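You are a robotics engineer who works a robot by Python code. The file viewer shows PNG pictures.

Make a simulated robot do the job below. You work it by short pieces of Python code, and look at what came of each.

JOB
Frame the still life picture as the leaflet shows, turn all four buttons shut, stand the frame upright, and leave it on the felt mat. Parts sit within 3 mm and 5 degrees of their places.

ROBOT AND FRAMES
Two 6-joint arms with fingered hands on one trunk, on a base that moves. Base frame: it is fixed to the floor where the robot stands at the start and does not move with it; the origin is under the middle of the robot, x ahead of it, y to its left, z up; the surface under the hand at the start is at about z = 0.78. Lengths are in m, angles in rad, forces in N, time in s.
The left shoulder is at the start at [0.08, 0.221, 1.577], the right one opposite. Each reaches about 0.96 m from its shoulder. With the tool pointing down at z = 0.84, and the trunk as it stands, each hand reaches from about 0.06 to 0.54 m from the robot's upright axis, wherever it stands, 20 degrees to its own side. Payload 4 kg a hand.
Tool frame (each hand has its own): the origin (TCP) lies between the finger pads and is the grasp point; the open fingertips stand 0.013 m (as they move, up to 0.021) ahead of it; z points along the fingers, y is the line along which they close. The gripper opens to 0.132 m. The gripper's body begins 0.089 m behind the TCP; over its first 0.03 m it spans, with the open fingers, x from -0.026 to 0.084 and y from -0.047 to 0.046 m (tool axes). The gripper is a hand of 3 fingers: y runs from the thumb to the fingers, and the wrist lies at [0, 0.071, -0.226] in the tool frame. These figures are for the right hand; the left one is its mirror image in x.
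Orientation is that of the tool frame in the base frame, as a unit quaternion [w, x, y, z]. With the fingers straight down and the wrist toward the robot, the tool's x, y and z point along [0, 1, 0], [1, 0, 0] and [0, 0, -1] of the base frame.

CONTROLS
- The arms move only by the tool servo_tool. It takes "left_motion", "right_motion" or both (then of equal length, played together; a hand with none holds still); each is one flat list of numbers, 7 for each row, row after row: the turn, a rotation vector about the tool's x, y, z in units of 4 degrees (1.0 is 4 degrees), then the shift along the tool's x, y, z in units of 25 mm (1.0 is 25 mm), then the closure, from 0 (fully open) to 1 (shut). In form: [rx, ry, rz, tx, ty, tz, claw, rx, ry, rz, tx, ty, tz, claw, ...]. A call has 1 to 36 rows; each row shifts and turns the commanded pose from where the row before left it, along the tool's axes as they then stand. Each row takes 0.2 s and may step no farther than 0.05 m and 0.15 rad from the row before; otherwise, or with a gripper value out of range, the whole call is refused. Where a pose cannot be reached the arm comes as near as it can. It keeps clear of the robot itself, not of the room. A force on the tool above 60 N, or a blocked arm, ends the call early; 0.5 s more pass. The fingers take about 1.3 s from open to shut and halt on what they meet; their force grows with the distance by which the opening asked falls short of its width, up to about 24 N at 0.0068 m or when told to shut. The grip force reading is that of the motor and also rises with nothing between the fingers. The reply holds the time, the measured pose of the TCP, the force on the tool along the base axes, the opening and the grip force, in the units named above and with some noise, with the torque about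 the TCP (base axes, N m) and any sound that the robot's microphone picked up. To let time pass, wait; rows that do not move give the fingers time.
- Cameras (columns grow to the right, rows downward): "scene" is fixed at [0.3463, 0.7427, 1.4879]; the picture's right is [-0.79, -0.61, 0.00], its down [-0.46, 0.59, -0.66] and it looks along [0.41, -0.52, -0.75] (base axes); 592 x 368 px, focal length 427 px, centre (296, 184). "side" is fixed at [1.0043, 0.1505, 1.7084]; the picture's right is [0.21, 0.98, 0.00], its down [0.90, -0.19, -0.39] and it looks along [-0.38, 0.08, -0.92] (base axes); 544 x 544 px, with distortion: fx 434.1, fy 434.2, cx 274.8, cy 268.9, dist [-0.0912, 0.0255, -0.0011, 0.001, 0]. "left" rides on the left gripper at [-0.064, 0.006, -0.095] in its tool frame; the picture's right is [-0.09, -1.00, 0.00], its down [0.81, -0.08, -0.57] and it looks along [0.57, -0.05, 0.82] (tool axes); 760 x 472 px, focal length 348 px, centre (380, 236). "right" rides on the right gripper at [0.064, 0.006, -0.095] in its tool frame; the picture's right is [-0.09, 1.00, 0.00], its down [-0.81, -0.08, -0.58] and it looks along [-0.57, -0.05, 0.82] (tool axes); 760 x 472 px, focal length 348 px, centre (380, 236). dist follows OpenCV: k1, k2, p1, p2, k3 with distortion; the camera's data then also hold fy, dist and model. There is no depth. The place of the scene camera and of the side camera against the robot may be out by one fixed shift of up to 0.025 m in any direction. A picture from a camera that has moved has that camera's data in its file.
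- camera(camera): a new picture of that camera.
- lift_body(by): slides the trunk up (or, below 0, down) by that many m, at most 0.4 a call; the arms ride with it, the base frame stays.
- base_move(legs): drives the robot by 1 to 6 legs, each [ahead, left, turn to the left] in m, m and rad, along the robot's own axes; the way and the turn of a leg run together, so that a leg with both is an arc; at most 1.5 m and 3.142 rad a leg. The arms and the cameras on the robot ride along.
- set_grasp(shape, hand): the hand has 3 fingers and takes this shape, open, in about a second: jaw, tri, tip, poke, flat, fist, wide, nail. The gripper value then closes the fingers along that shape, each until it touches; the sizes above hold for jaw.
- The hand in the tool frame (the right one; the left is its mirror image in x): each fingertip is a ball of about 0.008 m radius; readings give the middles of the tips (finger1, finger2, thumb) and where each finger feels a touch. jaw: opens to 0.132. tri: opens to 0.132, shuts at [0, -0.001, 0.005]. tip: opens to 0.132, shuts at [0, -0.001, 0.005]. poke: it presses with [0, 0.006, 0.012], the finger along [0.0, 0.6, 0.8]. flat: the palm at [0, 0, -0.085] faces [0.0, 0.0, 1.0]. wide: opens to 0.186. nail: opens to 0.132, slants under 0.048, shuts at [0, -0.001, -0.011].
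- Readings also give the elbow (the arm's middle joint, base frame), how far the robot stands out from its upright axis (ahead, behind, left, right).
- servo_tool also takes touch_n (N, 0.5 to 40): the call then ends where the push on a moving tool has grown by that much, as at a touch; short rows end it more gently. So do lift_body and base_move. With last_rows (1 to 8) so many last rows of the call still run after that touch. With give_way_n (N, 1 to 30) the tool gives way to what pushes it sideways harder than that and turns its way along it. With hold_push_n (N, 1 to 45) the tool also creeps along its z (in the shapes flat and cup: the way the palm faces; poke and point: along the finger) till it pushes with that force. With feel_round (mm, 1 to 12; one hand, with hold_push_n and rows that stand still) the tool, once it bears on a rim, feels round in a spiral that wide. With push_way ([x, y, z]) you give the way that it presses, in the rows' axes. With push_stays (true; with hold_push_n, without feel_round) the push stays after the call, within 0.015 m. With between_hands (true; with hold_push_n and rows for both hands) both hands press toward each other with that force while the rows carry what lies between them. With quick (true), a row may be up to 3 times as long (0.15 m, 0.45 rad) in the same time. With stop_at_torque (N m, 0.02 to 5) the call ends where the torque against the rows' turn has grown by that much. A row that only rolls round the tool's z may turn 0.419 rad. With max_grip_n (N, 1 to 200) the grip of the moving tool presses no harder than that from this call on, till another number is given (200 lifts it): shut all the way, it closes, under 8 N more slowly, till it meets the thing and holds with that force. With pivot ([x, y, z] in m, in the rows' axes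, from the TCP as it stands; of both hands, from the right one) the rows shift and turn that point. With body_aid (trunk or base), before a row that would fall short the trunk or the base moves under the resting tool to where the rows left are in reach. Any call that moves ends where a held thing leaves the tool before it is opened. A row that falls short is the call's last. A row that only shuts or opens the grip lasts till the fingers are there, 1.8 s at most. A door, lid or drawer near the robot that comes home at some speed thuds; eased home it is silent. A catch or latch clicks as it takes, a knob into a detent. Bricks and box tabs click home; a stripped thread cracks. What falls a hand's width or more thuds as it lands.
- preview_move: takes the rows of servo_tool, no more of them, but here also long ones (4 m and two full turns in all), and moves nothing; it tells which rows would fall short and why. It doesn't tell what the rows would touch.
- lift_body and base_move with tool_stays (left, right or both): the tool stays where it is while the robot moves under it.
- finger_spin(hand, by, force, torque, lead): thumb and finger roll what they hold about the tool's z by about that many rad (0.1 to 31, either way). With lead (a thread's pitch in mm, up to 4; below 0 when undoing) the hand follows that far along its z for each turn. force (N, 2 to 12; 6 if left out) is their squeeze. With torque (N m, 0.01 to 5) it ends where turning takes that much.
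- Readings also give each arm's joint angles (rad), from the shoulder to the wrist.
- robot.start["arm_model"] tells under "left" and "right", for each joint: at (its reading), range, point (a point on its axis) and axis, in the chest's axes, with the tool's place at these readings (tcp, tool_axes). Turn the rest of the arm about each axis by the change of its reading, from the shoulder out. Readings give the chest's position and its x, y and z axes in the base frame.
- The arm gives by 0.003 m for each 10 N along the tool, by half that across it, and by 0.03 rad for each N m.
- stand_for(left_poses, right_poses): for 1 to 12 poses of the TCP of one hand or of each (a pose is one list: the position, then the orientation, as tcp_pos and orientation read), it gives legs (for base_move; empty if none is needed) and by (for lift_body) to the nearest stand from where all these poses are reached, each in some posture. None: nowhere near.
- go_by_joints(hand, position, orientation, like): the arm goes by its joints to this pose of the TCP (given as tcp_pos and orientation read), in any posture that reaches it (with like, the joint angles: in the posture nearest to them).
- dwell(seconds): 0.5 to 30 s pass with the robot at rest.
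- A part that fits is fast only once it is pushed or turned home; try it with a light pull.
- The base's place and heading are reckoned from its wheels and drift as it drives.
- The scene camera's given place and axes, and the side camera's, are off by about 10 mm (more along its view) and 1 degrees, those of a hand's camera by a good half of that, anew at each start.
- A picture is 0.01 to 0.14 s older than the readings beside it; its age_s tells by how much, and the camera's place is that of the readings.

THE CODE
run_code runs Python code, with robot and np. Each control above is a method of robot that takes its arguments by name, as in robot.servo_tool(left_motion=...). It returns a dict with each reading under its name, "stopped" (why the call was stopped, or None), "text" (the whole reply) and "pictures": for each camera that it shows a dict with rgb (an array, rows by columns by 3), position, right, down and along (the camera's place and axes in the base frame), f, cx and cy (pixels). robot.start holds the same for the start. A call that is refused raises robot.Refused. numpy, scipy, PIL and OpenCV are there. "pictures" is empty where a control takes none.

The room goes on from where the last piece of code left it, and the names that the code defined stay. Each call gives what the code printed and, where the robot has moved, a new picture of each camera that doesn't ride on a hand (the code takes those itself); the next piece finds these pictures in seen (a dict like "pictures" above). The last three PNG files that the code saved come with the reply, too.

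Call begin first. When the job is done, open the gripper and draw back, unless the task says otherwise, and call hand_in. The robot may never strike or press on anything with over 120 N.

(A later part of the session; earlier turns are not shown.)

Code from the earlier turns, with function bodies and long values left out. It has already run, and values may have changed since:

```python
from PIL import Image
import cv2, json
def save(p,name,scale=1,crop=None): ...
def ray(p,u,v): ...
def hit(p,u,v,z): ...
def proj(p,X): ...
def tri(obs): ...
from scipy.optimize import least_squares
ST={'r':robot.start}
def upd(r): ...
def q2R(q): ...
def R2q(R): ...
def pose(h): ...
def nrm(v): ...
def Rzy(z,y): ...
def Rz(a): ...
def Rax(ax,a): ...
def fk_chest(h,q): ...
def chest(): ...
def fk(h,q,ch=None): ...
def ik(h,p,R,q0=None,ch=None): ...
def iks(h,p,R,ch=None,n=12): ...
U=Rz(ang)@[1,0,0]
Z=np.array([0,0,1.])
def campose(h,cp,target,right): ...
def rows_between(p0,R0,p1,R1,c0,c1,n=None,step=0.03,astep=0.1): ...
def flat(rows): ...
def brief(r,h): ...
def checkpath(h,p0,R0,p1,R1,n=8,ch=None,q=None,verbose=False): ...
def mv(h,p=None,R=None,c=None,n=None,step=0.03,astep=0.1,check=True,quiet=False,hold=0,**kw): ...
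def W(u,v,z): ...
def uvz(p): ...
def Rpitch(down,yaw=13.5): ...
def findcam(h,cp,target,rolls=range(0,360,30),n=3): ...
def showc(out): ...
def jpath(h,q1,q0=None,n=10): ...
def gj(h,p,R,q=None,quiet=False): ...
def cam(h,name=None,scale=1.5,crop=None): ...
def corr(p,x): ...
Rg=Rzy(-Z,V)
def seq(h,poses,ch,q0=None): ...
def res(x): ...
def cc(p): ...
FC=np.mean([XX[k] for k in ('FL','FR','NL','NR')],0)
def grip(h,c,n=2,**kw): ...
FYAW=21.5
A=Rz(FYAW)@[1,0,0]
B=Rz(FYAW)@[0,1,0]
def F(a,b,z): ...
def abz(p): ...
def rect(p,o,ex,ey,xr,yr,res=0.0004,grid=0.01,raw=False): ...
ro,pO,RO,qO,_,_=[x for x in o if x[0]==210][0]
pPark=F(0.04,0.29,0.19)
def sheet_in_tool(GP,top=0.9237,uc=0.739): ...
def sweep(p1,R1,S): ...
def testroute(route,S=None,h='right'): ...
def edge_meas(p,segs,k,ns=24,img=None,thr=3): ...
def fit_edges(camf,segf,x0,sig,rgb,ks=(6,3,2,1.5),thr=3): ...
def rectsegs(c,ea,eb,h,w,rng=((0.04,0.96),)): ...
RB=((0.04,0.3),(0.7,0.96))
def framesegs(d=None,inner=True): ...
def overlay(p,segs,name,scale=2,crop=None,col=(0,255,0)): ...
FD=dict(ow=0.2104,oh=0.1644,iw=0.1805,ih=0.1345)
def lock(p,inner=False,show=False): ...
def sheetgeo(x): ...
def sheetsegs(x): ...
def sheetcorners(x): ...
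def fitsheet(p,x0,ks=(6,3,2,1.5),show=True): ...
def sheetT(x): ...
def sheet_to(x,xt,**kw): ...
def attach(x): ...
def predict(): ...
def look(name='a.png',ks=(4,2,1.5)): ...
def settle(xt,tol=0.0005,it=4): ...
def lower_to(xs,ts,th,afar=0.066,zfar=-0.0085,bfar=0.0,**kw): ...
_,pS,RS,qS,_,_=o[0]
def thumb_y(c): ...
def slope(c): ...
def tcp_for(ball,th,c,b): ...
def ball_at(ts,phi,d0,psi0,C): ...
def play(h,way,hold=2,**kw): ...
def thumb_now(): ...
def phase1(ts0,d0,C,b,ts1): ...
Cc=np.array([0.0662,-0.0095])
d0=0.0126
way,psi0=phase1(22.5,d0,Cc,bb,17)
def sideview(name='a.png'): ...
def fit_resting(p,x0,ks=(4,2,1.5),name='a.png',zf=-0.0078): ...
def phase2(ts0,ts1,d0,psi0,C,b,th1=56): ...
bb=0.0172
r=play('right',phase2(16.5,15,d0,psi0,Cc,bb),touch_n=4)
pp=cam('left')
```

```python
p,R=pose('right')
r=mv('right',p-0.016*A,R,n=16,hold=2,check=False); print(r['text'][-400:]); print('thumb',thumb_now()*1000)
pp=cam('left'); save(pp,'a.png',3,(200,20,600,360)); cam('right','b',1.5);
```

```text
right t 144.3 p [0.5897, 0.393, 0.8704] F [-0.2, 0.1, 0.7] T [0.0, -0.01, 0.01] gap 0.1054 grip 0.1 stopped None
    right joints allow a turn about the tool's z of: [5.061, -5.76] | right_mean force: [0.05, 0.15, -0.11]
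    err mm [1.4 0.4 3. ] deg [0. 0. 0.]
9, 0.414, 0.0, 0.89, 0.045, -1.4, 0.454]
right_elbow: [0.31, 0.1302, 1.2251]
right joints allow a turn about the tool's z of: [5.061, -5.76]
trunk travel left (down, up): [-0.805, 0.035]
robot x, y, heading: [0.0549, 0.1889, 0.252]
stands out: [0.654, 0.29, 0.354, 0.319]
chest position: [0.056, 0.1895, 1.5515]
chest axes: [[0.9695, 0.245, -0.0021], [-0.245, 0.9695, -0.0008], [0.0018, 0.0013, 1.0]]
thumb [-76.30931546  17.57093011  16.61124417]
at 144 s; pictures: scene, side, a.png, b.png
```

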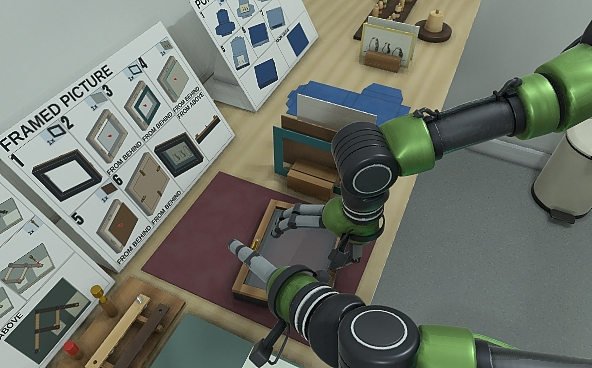

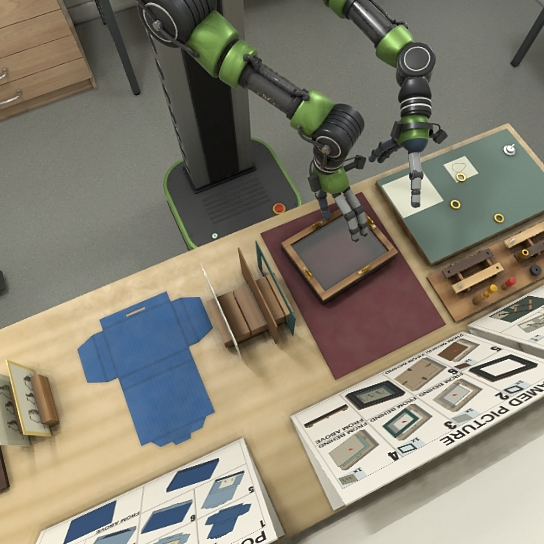

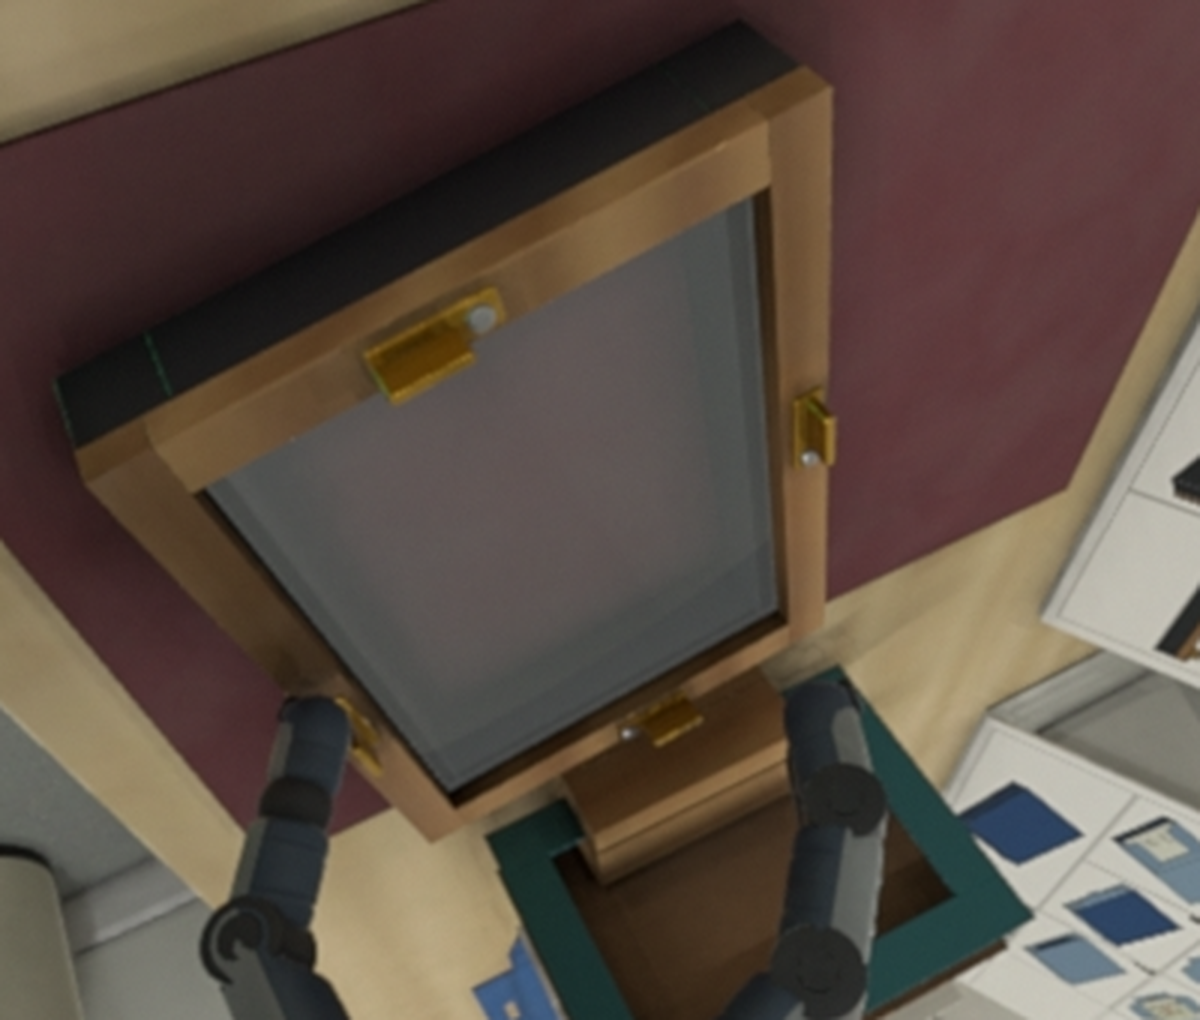

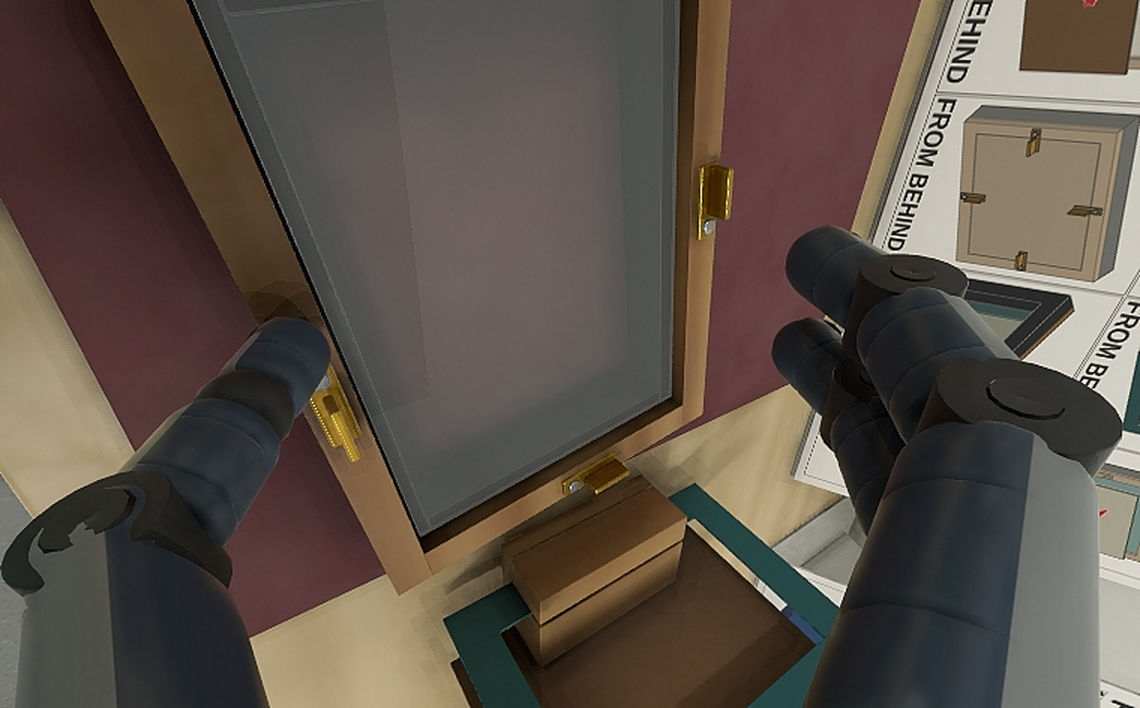

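```python
def to_rack(v):
    mv('right',pose('right')[0]+0.07*Z,quiet=True)
    mv('left',pPark,RO,quiet=True)
    mv('right',F(-0.03,-0.03,0.18),Rpitch(50,FYAW),c=0.88,quiet=True)
    mv('right',W(0.723,v,0.99),Rg,quiet=True)
    mv('right',W(0.723,v,0.945),Rg,hold=3)
    return cam('right','a',1.5)
pp=to_rack(0.0466)
```

```text
right t 154.8 p [0.693, 0.2156, 0.9463] F [0.2, -0.9, 0.2] T [-0.02, -0.04, 0.0] gap 0.0167 grip 0.0 stopped None
    right joints allow a turn about the tool's z of: [0.698, -1.571] | right_mean force: [0.05, 0.37, -0.44]
    err mm [0.9 1.5 1.3] deg [-0.1  -0.13 -0.06]
at 155 s; pictures: scene, side, a.png
```

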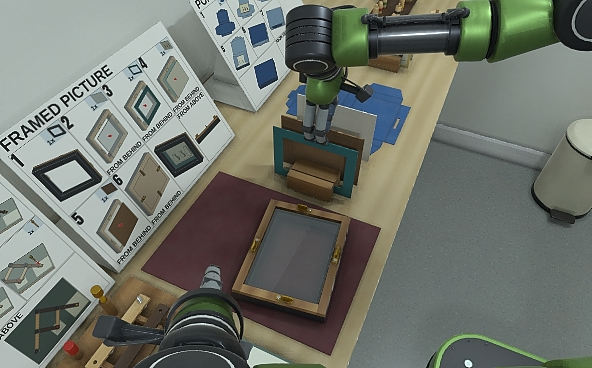

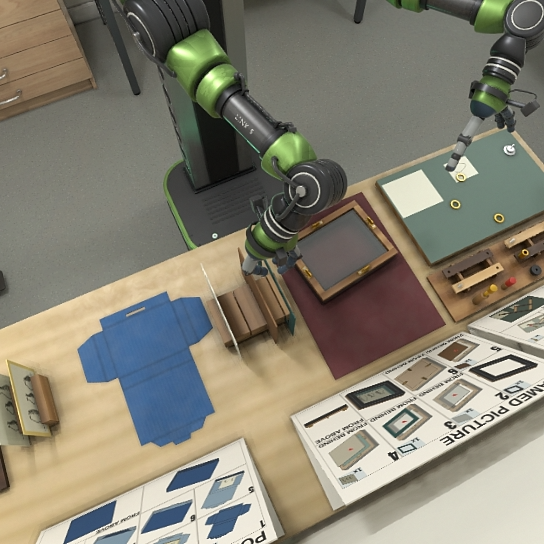

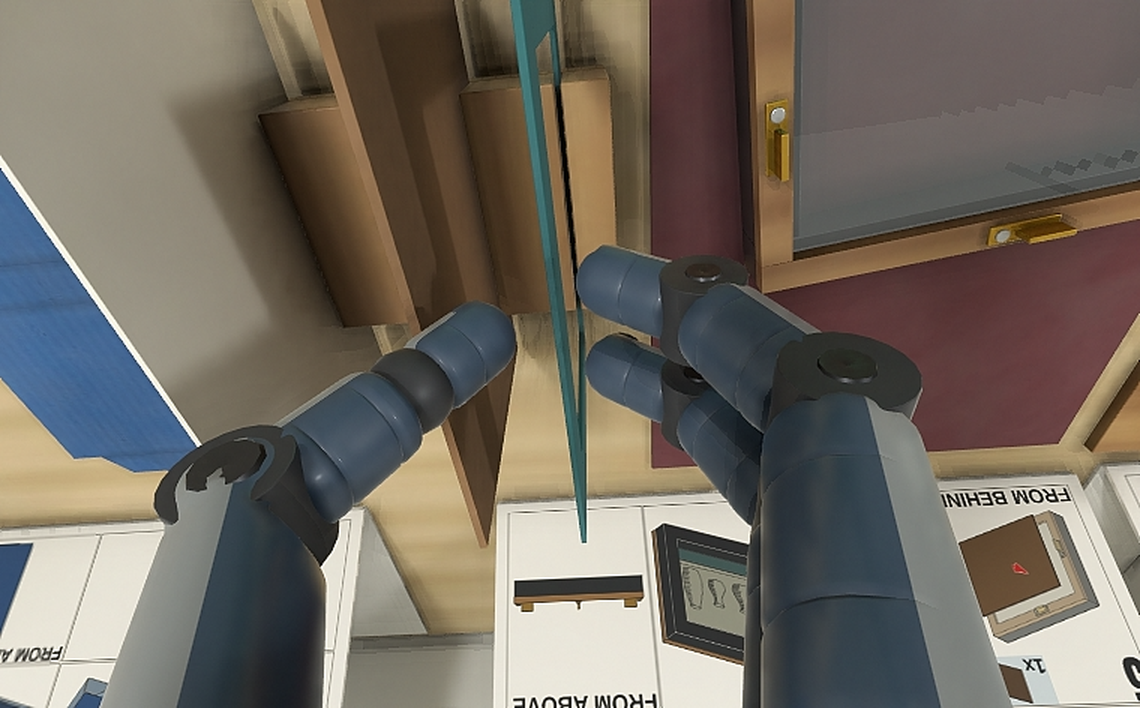

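```python
def pick(v):
    r=mv('right',W(0.723,v,0.918),Rg,step=0.005,touch_n=3)
    assert not r['stopped']
    r=grip('right',0.94,2); r=grip('right',1.0,4); brief(r,'right')
    assert r.get('right_touch') and all(t is not None for t in r['right_touch'])
    GP=pose('right'); print(uvz(GP[0]))
    r=mv('right',GP[0]+0.045*Z,GP[1],step=0.008,touch_n=6,quiet=True)
    assert not r['stopped']
    r=mv('right',GP[0]+0.155*Z,GP[1],step=0.02,hold=2)
    cam('right','a',1.5); return GP
GP=pick(0.0470); S=sheet_in_tool(GP); bT=-S[:,0].mean(); print(S.round(4),bT)
route=[(W(0.70,0.08,1.06),Rz(-10)@Rax(U,25)@Rg),(W(0.68,0.17,1.04),Rz(-45)@Rax(U,45)@Rg),(F(-0.03,bT,0.16),Rpitch(42,FYAW))]
testroute(route,S)
```

```text
right t 157.2 p [0.6927, 0.2133, 0.9207] F [-0.5, 0.0, 0.3] T [-0.01, -0.01, 0.05] gap 0.0167 grip 0.1 stopped None
    right joints allow a turn about the tool's z of: [0.349, -1.571]
    err mm [ 0.6 -1.2  2.7] deg [-0.1  -0.13 -0.06]
right t 160.0 p [0.6938, 0.2111, 0.9196] F [-0.1, 1.8, -0.1] T [0.02, -0.03, -0.02] gap 0.0037 grip 24.2 stopped None
    right joints allow a turn about the tool's z of: [0.349, -1.571] | right_mean force: [-0.3, 1.36, -0.03] | right_touch: [[0.0125, 0.0016, 0.0046], [-0.0122, 0.0026, 0.004], [0.0001, -0.0004, 0.0006]]
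[0.72391057 0.0433029  0.9196    ]
right t 164.1 p [0.6944, 0.2109, 1.0759] F [0.0, -0.2, -0.4] T [-0.01, -0.01, -0.03] gap 0.0036 grip 24.3 stopped None
    right joints allow a turn about the tool's z of: [0.0, -1.571] | right_mean force: [-0.14, -0.31, 0.44] | right_touch: [[0.0109, 0.0022, 0.003], [-0.0114, 0.002, 0.0027], [0.0, 0.0007, 0.0019]]
    err mm [ 0.6 -0.2  1.3] deg [ 0.33  0.15 -0.  ]
[[ 7.420e-02 -1.000e-04 -4.100e-03]
 [-1.043e-01  1.000e-04 -4.100e-03]
 [-1.043e-01  1.000e-04  1.282e-01]
 [ 7.420e-02 -1.000e-04  1.282e-01]] 0.015089424578020212
0.0 0.05 [-0.18  0.43  0.    1.45 -0.26 -1.96 -1.3 ] low over rack 0.942
0.0 0.09 [-0.31  0.2   0.    1.65  0.04 -1.77 -0.45] low over rack 0.942
0.0 0.1 [-0.63  0.21  0.    1.43 -0.07 -1.52  0.5 ] low over rack None
at 164 s; pictures: scene, side, a.png
```

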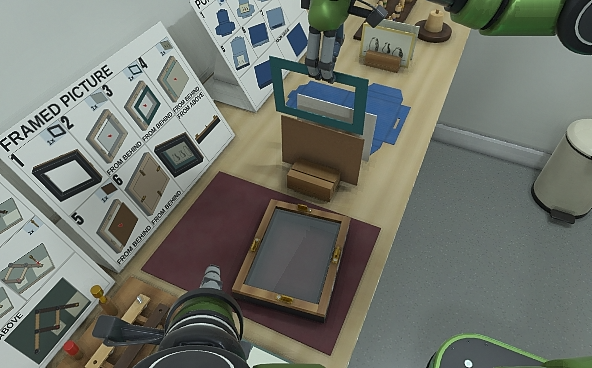

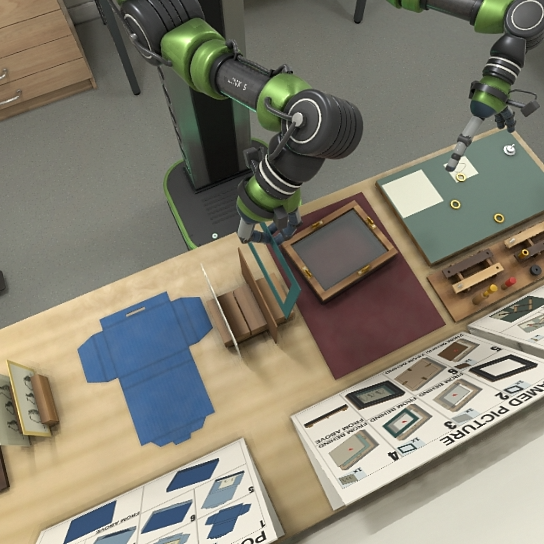

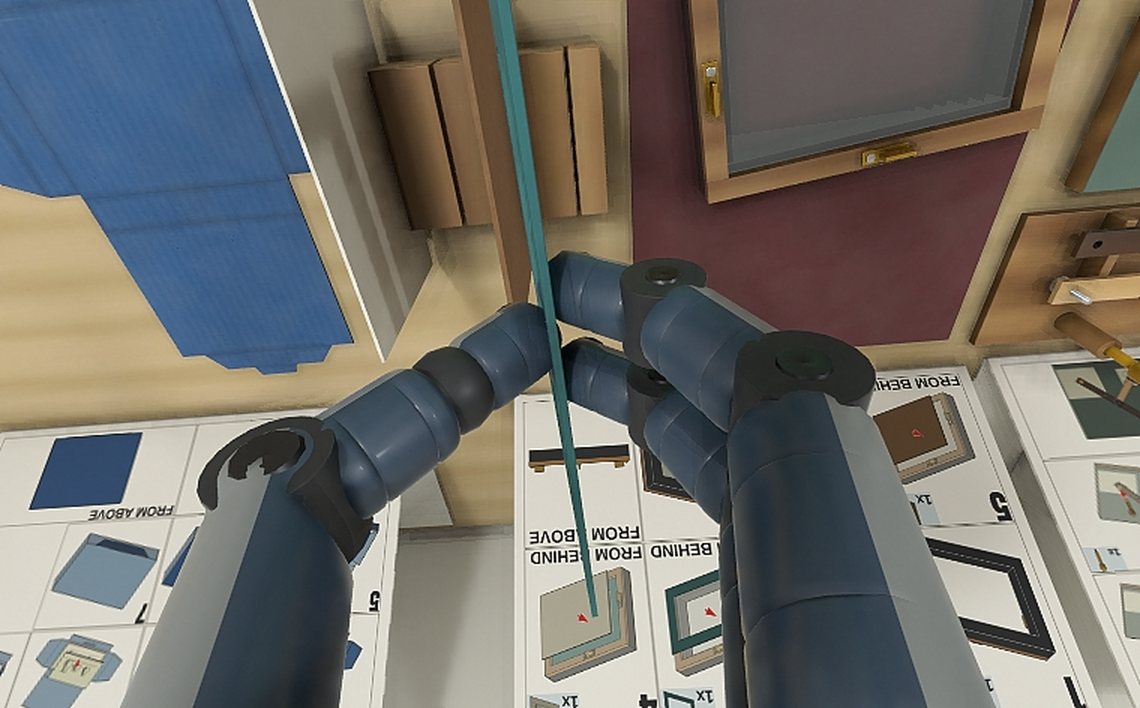

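```python
def carry(route,bT):
    for p1,R1 in route: r=mv('right',p1,R1,step=0.02,astep=0.07,quiet=True); assert not r['stopped']
    r=mv('right',F(-0.055,bT,0.09),Rpitch(26,FYAW),step=0.01,astep=0.05,hold=3)
    mv('left',pO+0.01*Z,RO,hold=3,quiet=True)
    return cam('left','a',2)
pa=carry(route,bT)
```

```text
right t 174.2 p [0.5659, 0.3823, 0.9087] F [0.4, -0.1, -0.3] T [-0.04, 0.0, 0.03] gap 0.0036 grip 23.6 stopped None
    right joints allow a turn about the tool's z of: [1.396, -3.665] | right_mean force: [0.13, 0.37, -0.19] | right_touch: [[0.0112, 0.0015, 0.0022], [-0.0119, 0.0006, 0.0029], [-0.0003, -0.0013, 0.0029]]
    err mm [1.1 1.4 2.4] deg [0.11 0.17 0.14]
at 177 s; pictures: scene, side, a.png
```

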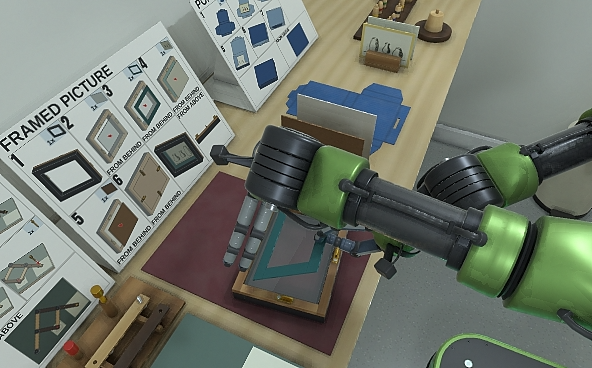

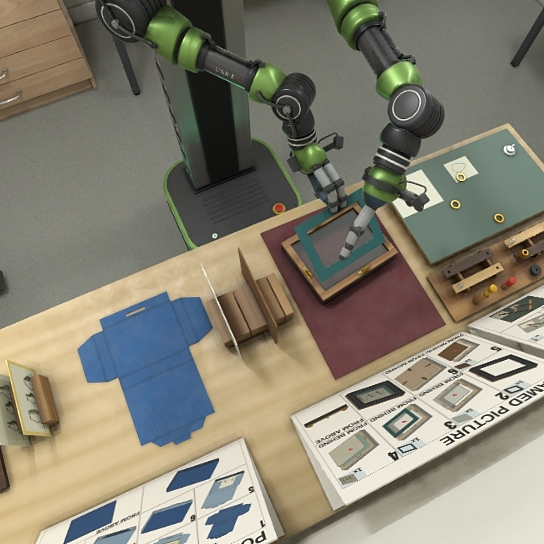

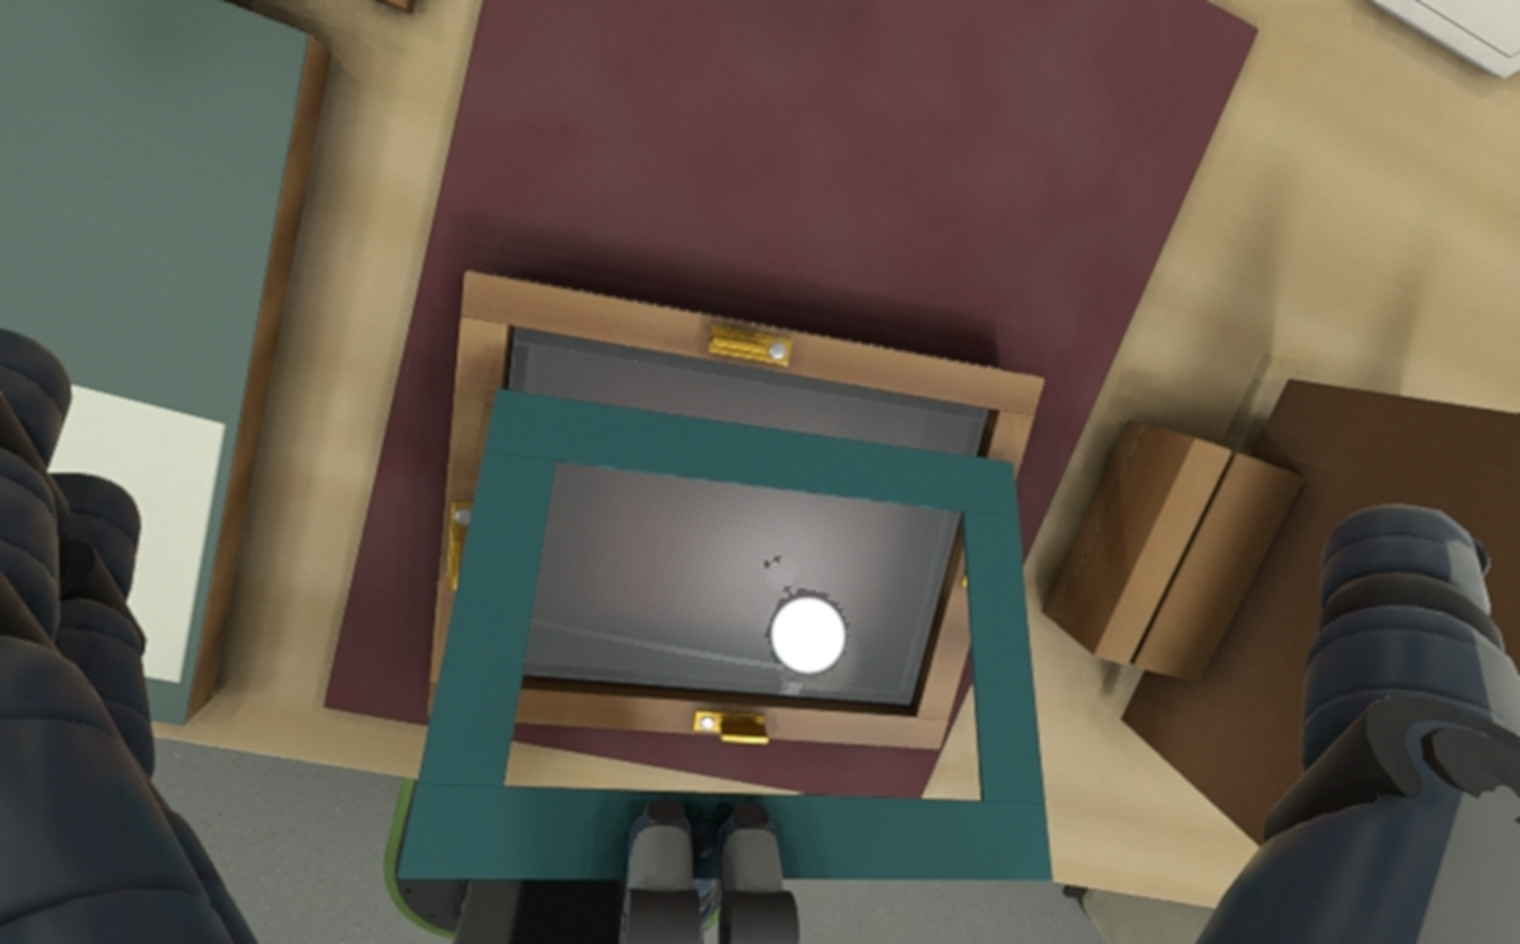

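```python
def lock(p,inner=False,show=False,occ=None):
    pc=cc(p); occ=ST.get('occ') if occ is None else occ
    base=rectsegs(FC,A,B,FD['oh'],FD['ow'],RB)
    if occ is not None:
        poly=proj(pc,occ).astype(np.float32); segs=[]
        for X0,X1,_ in base+([rectsegs(FC,A,B,FD['ih'],FD['iw'],RB)[2]]):
            rg=[]
            for a in (0.02,0.09,0.16,0.23,0.7,0.77,0.84,0.91):
                uv=proj(pc,[X0+a*(X1-X0),X0+(a+0.07)*(X1-X0)])
                if all(cv2.pointPolygonTest(poly,(float(u),float(v)),True)<-5 for u,v in uv): rg.append((a,a+0.07))
            if rg: segs.append((X0,X1,tuple(rg)))
    else: segs=base
    x,q=fit_edges(lambda x:corr(pc,x),lambda x:segs,np.zeros(6),np.r_[[0.001]*3,[0.002]*3],pc['rgb'],ks=(4,2,1.5))
    if show: print('lock',(x[:3]*1000).round(1),np.degrees(x[3:]).round(2),q)
    return corr(pc,x)
def initfit(pa,uvs):
    pc=cc(pa); x0=least_squares(lambda x:(proj(pc,sheetcorners(x))-uvs).ravel(),[0.05,0,0.015,0.57,0,0]).x
    ST['occ']=sheetcorners(x0); pl=lock(pa)
    x0=least_squares(lambda x:(proj(pl,sheetcorners(x))-uvs).ravel(),x0).x
    xs,pl=fitsheet(pa,x0,ks=(3,2,1.5)); attach(xs)
    p,R=pose('right'); print('TCP',abz(p)*1000,'sheet in tool',((sheetcorners(xs)-p)@R*1000).round(1)); return xs
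def look(name='a.png',ks=(3,2,1.5),x0=None):
    pa=cam('left'); ST['pa']=pa; x0=predict() if x0 is None else x0; ST['occ']=sheetcorners(x0)
    x,pl=fitsheet(pa,x0,ks=ks); attach(x); ST['pl']=pl
    if name: overlay(pl,sheetsegs(x),name,3,(180,120,560,460))
    return x
xs=initfit(pa,np.array([(399,878),(1052,880),(1013,462),(497,391)])/2)
sheet_to(xs,np.r_[0.061,0,0.005,np.radians(31),0,0],hold=3)
xs=look()
```

```text
lock [ 0.3 -0.2 -0.8] [-0.    0.01  0.06] [(6, 0.02, 0.03), (24, -0.02, 0.04), (18, 0.01, 0.07), (24, 0.02, 0.04)]
far mid [50.2 -0.8 20.3] tilt,yaw,roll [34.91  0.56  0.72] [(12, -0.02, 0.04), (22, 0.04, 0.1), (22, -0.03, 0.07), (20, 0.03, 0.21)]
   corners hL,hR,fR,fL [[-59.1, 86.4, 97.1], [-57.4, -92.1, 94.9], [51.1, -90.1, 19.2], [49.3, 88.4, 21.4]]
TCP [-53.29956352  15.37756746  92.7286322 ] sheet in tool [[  71.     1.3   -7.1]
 [-107.5    0.4   -4.8]
 [-105.6  -19.9  126. ]
 [  72.9  -19.   123.6]]
right t 178.6 p [0.5721, 0.3848, 0.8832] F [-0.8, 0.0, -0.3] T [0.0, 0.0, 0.01] gap 0.0036 grip 24.2 stopped None
    right joints allow a turn about the tool's z of: [1.047, -1.571] | right_mean force: [0.17, 0.24, -0.18] | right_touch: [[0.0127, 0.0009, 0.0033], [-0.0118, 0.0006, 0.0032], [-0.0011, -0.001, 0.0031]]
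    err mm [ 1.  -1.9 -3. ] deg [ 0.08 -0.01  0.09]
lock [ 0.3 -0.3 -1. ] [-0.04 -0.01  0.11] [(9, 0.01, 0.03), (24, -0.01, 0.2), (24, -0.05, 0.11), (24, 0.02, 0.03)]
far mid [60.9 -0.3  4.3] tilt,yaw,roll [30.94  0.04 -0.  ] [(10, -0.03, 0.18), (21, 0.03, 0.12), (22, 0.02, 0.04), (22, 0.0, 0.06)]
   corners hL,hR,fR,fL [[-52.7, 88.8, 72.3], [-52.5, -89.7, 72.3], [61.0, -89.6, 4.3], [60.8, 88.9, 4.3]]
at 179 s; pictures: scene, side, a.png
```

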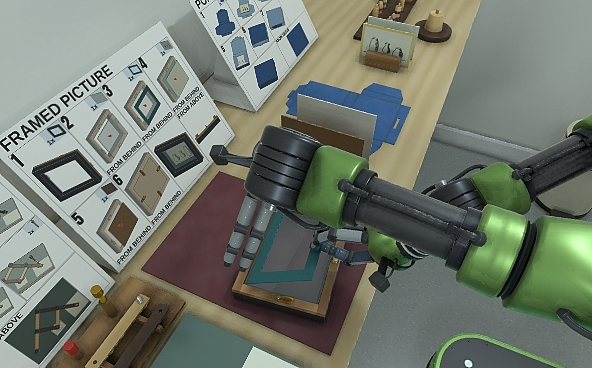

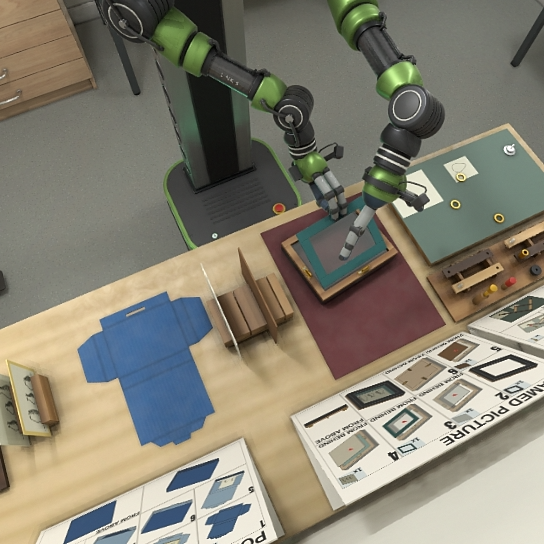

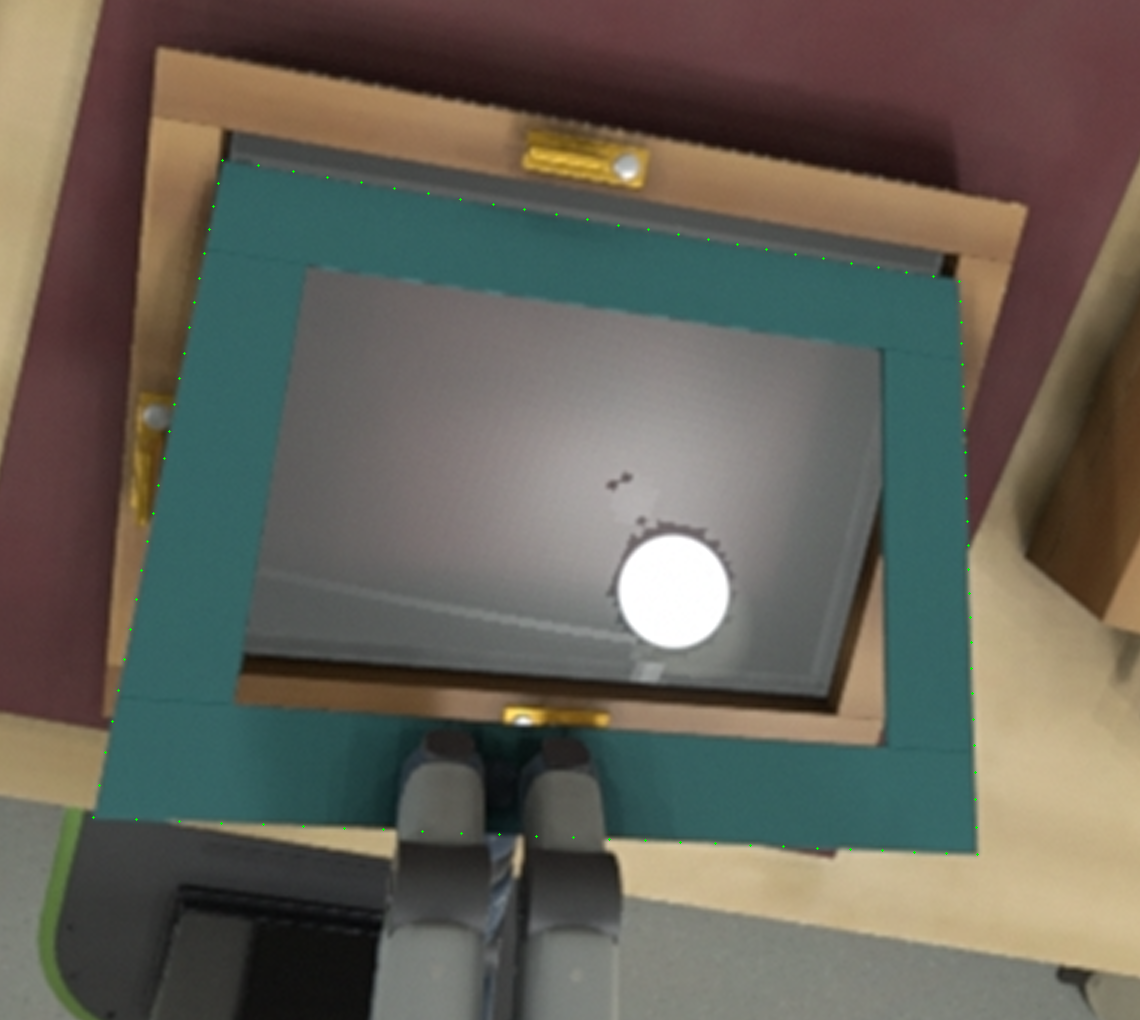

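```python
sheet_to(xs,np.r_[0.0625,0,-0.0055,np.radians(30),0,0],step=0.002,hold=2,touch_n=3)
xs=look()
```

```text
right t 180.8 p [0.5712, 0.3865, 0.8723] F [-0.2, -0.6, 0.9] T [0.03, 0.0, 0.0] gap 0.0036 grip 23.8 stopped None
    right joints allow a turn about the tool's z of: [0.873, -1.396] | right_mean force: [-0.04, 0.07, 0.26] | right_touch: [[0.0118, 0.0009, 0.0031], [-0.0123, 0.0012, 0.003], [0.0002, -0.0012, 0.0028]]
    err mm [-1.3  1.1  0.7] deg [-0.13 -0.09 -0.02]
lock [ 0.3 -0.3 -1. ] [-0.04  0.    0.1 ] [(12, -0.01, 0.03), (24, -0.01, 0.04), (21, 0.02, 0.09), (24, 0.02, 0.04)]
far mid [62.8  1.1 -4. ] tilt,yaw,roll [ 2.914e+01 -1.000e-02 -1.100e-01] [(12, -0.01, 0.11), (18, -0.02, 0.12), (22, -0.03, 0.03), (22, 0.02, 0.06)]
   corners hL,hR,fR,fL [[-52.7, 90.5, 60.3], [-52.8, -88.0, 60.6], [62.8, -88.2, -3.8], [62.8, 90.3, -4.1]]
at 181 s; pictures: scene, side, a.png
```

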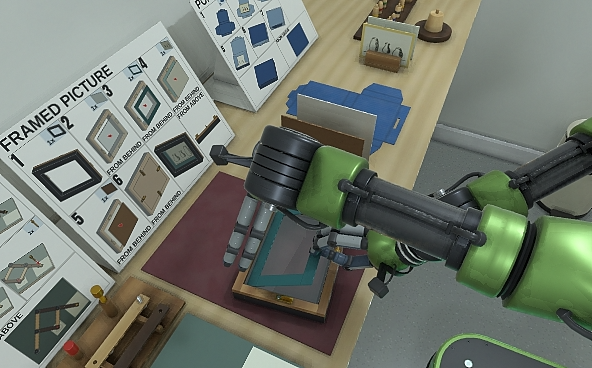

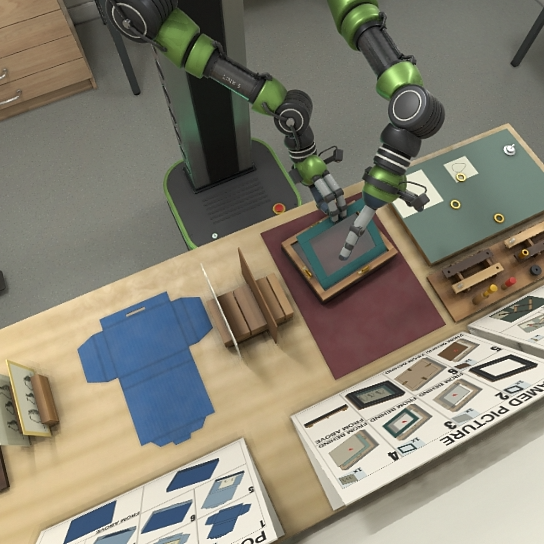

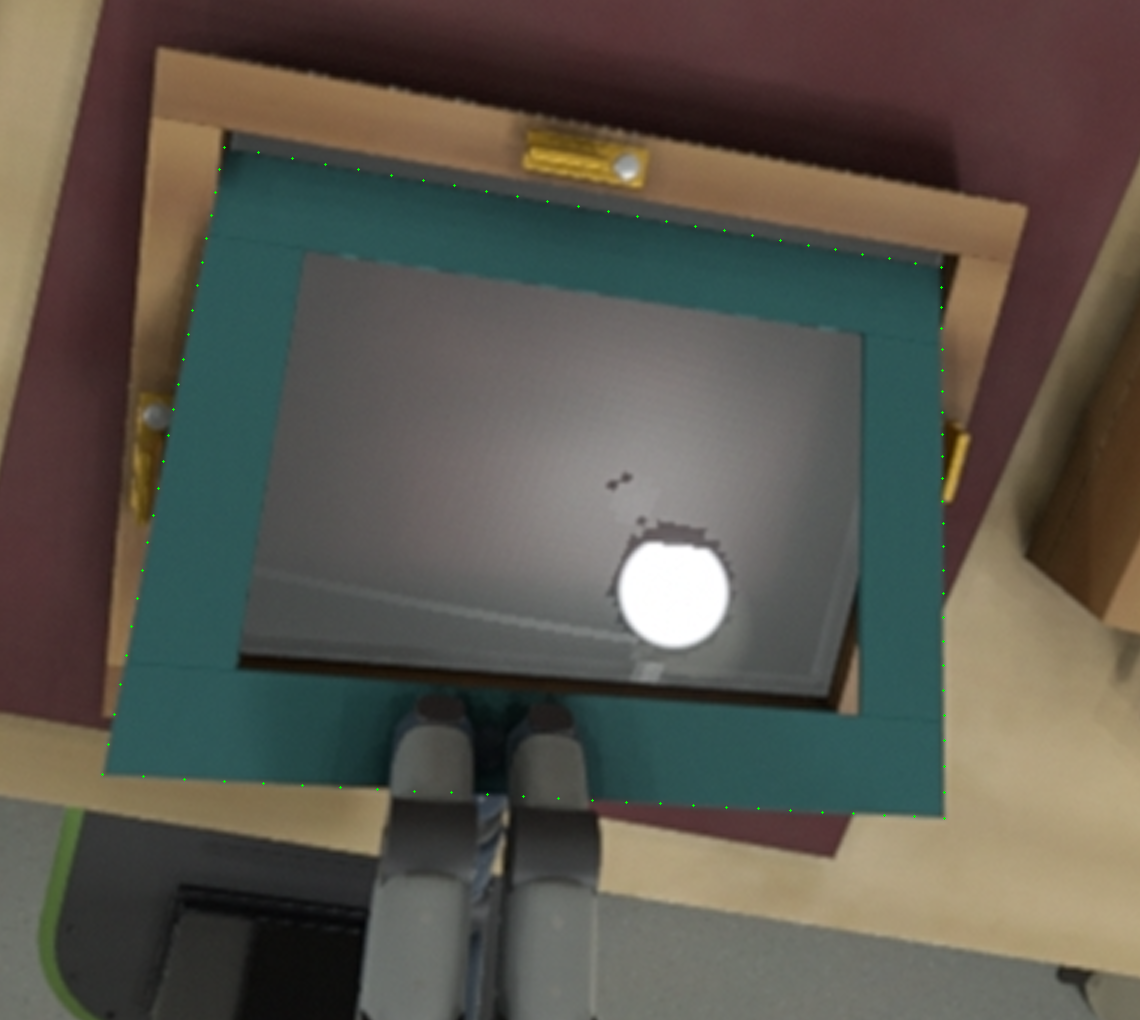

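```python
lower_to(xs,22.5,22,afar=0.0662,zfar=-0.0045,touch_n=4)
x0=predict(); x0[:4]=[0.0662,x0[1],-0.0043,np.radians(22.5)]
xs=look(x0=x0,ks=(3,1.5,1))
p,R=pose('right'); print('TCP',abz(p)*1000,'sheet in tool',((sheetcorners(xs)-p)@R*1000).round(1),thumb_now()*1000)
```

```text
pivot in sheet [-121.2   16.7   -0.5]
right t 182.6 p [0.5691, 0.3847, 0.8591] F [1.0, 1.5, 1.5] T [0.01, -0.04, 0.0] gap 0.0036 grip 23.8 stopped None
    right joints allow a turn about the tool's z of: [0.873, -1.222] | right_mean force: [-0.45, 0.31, 0.28] | right_touch: [[0.0116, 0.0016, 0.0043], [-0.0105, 0.0004, 0.0043], [0.0, -0.0009, 0.0016]]
    err mm [-0.1  0.3 -0.1] deg [ 0.06 -0.03 -0.02]
lock [ 0.3 -0.3 -1. ] [-0.04 -0.01  0.11] [(12, -0.02, 0.02), (24, 0.02, 0.09), (24, -0.02, 0.1)]
far mid [66.7  0.2 -4.2] tilt,yaw,roll [22.28  0.03  0.48] [(12, 0.02, 0.21), (19, 0.0, 0.23), (22, 0.02, 0.05), (20, -0.07, 0.23)]
   corners hL,hR,fR,fL [[-55.7, 88.9, 46.7], [-55.6, -89.5, 45.2], [66.8, -89.1, -5.0], [66.7, 89.4, -3.5]]
TCP [-49.63154077  17.04957497  42.8286322 ] sheet in tool [[  71.8    1.6   -8. ]
 [-106.7   -0.4   -5.1]
 [-104.5   -1.2  127.2]
 [  73.9    0.8  124.3]] [-50.2837215   16.79947451  35.86859556]
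at 183 s; pictures: scene, side, a.png
```

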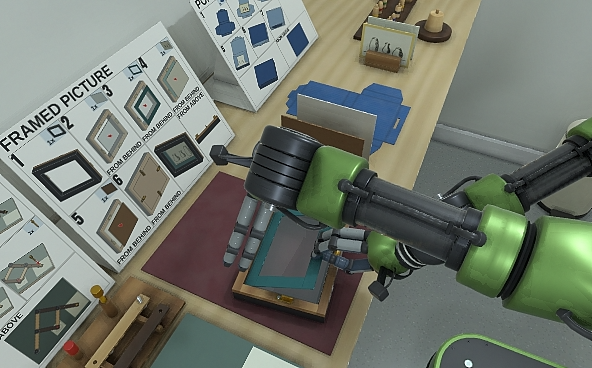

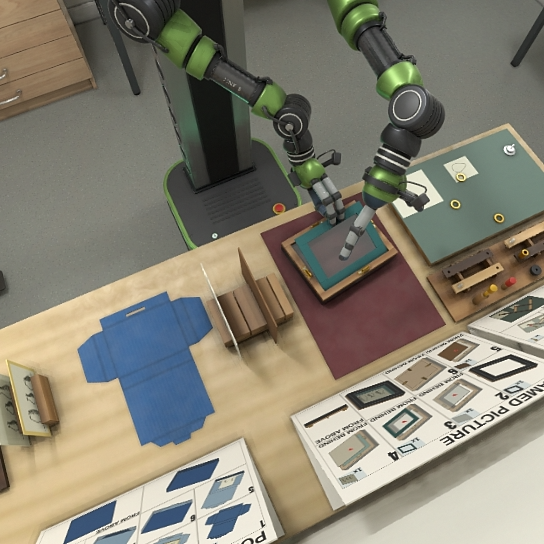

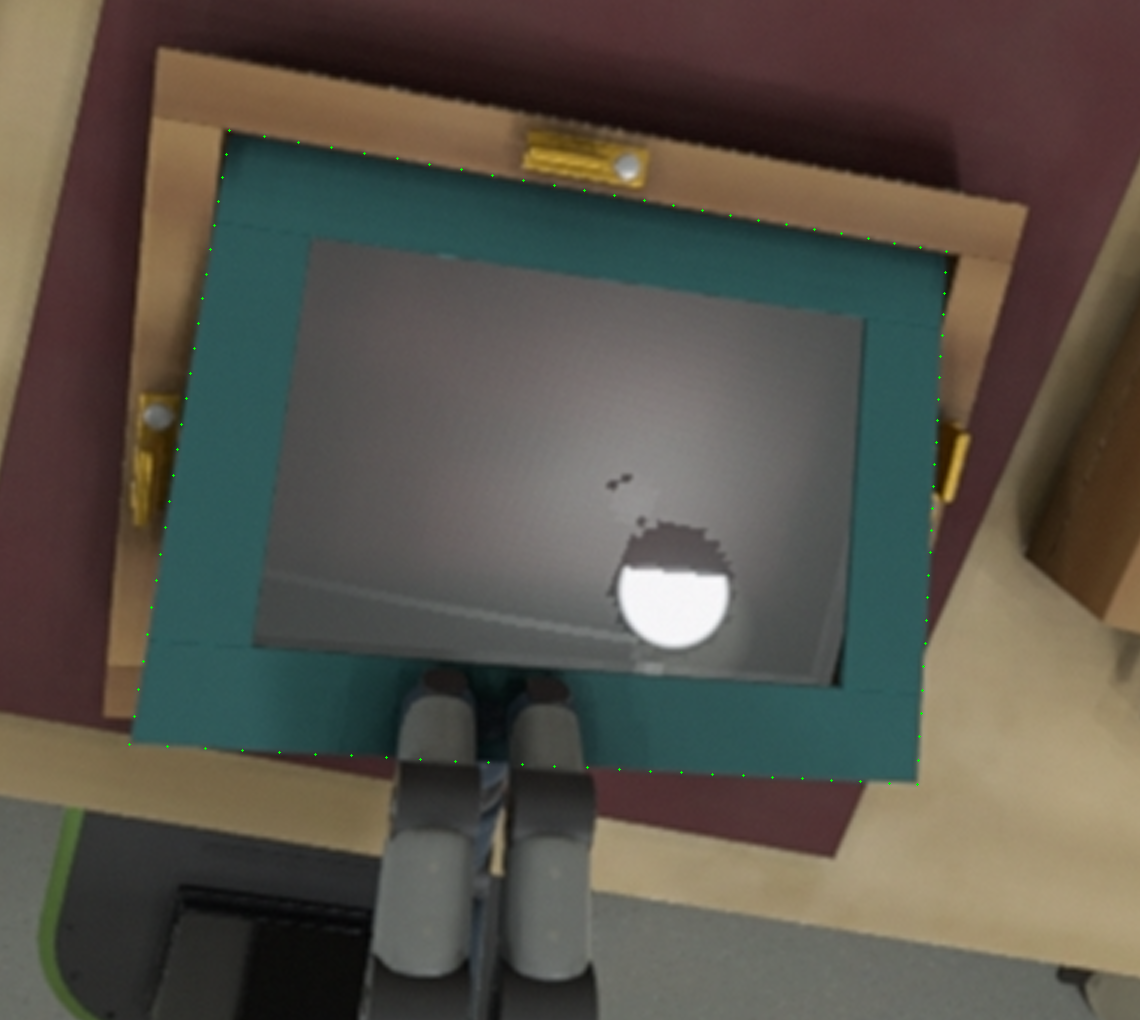

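```python
mv('left',F(0.05,0.17,0.17),RO,quiet=True)
mv('left',pS,RS,hold=2,quiet=True)
Cc=np.array([0.0662,-0.0066]); d0=0.0108; bb=0.0172
way,psi0=phase1(22.5,d0,Cc,bb,16)
r=play('right',way); print('thumb',thumb_now()*1000, r.get('right_touch'))
x0=np.r_[0.0665,0,-0.0045,np.radians(15.5),0,0]; ST['occ']=sheetcorners(x0)
pp=cam('left'); xs=fit_resting(pp,x0,zf=-0.0045); cam('right','b',1.5);
```

```text
start ball model [-49.30417238  32.04306101] now [-50.04407926  17.13499142  36.06859556] end [-58.29092737  20.25465379]
right t 190.9 p [0.5797, 0.3882, 0.8705] F [0.6, 0.1, 0.4] T [0.02, 0.01, 0.01] gap 0.0587 grip 0.1 stopped None
    right joints allow a turn about the tool's z of: [1.571, -3.665] | right_mean force: [0.28, -0.22, -0.21]
    err abz mm [-0.2 -0.8  0.8]
thumb [-58.63928124  17.14218744  20.46060231] None
lock [-1.2 -1.3  0.6] [-0.15  0.01  0.09] [(23, -0.01, 0.17), (6, 0.0, 0.16), (24, 0.04, 0.07), (24, 0.03, 0.15)]
far mid [66.7  2.7 -4.5] tilt,yaw,roll [16.63  0.22 -0.41] [(11, 0.01, 0.03), (12, -0.02, 0.03), (13, -0.01, 0.02)]
   corners hL,hR,fR,fL [[-60.4, 91.8, 32.8], [-59.7, -86.7, 34.0], [67.1, -86.5, -3.8], [66.4, 92.0, -5.1]]
at 191 s; pictures: scene, side, a.png, b.png
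```

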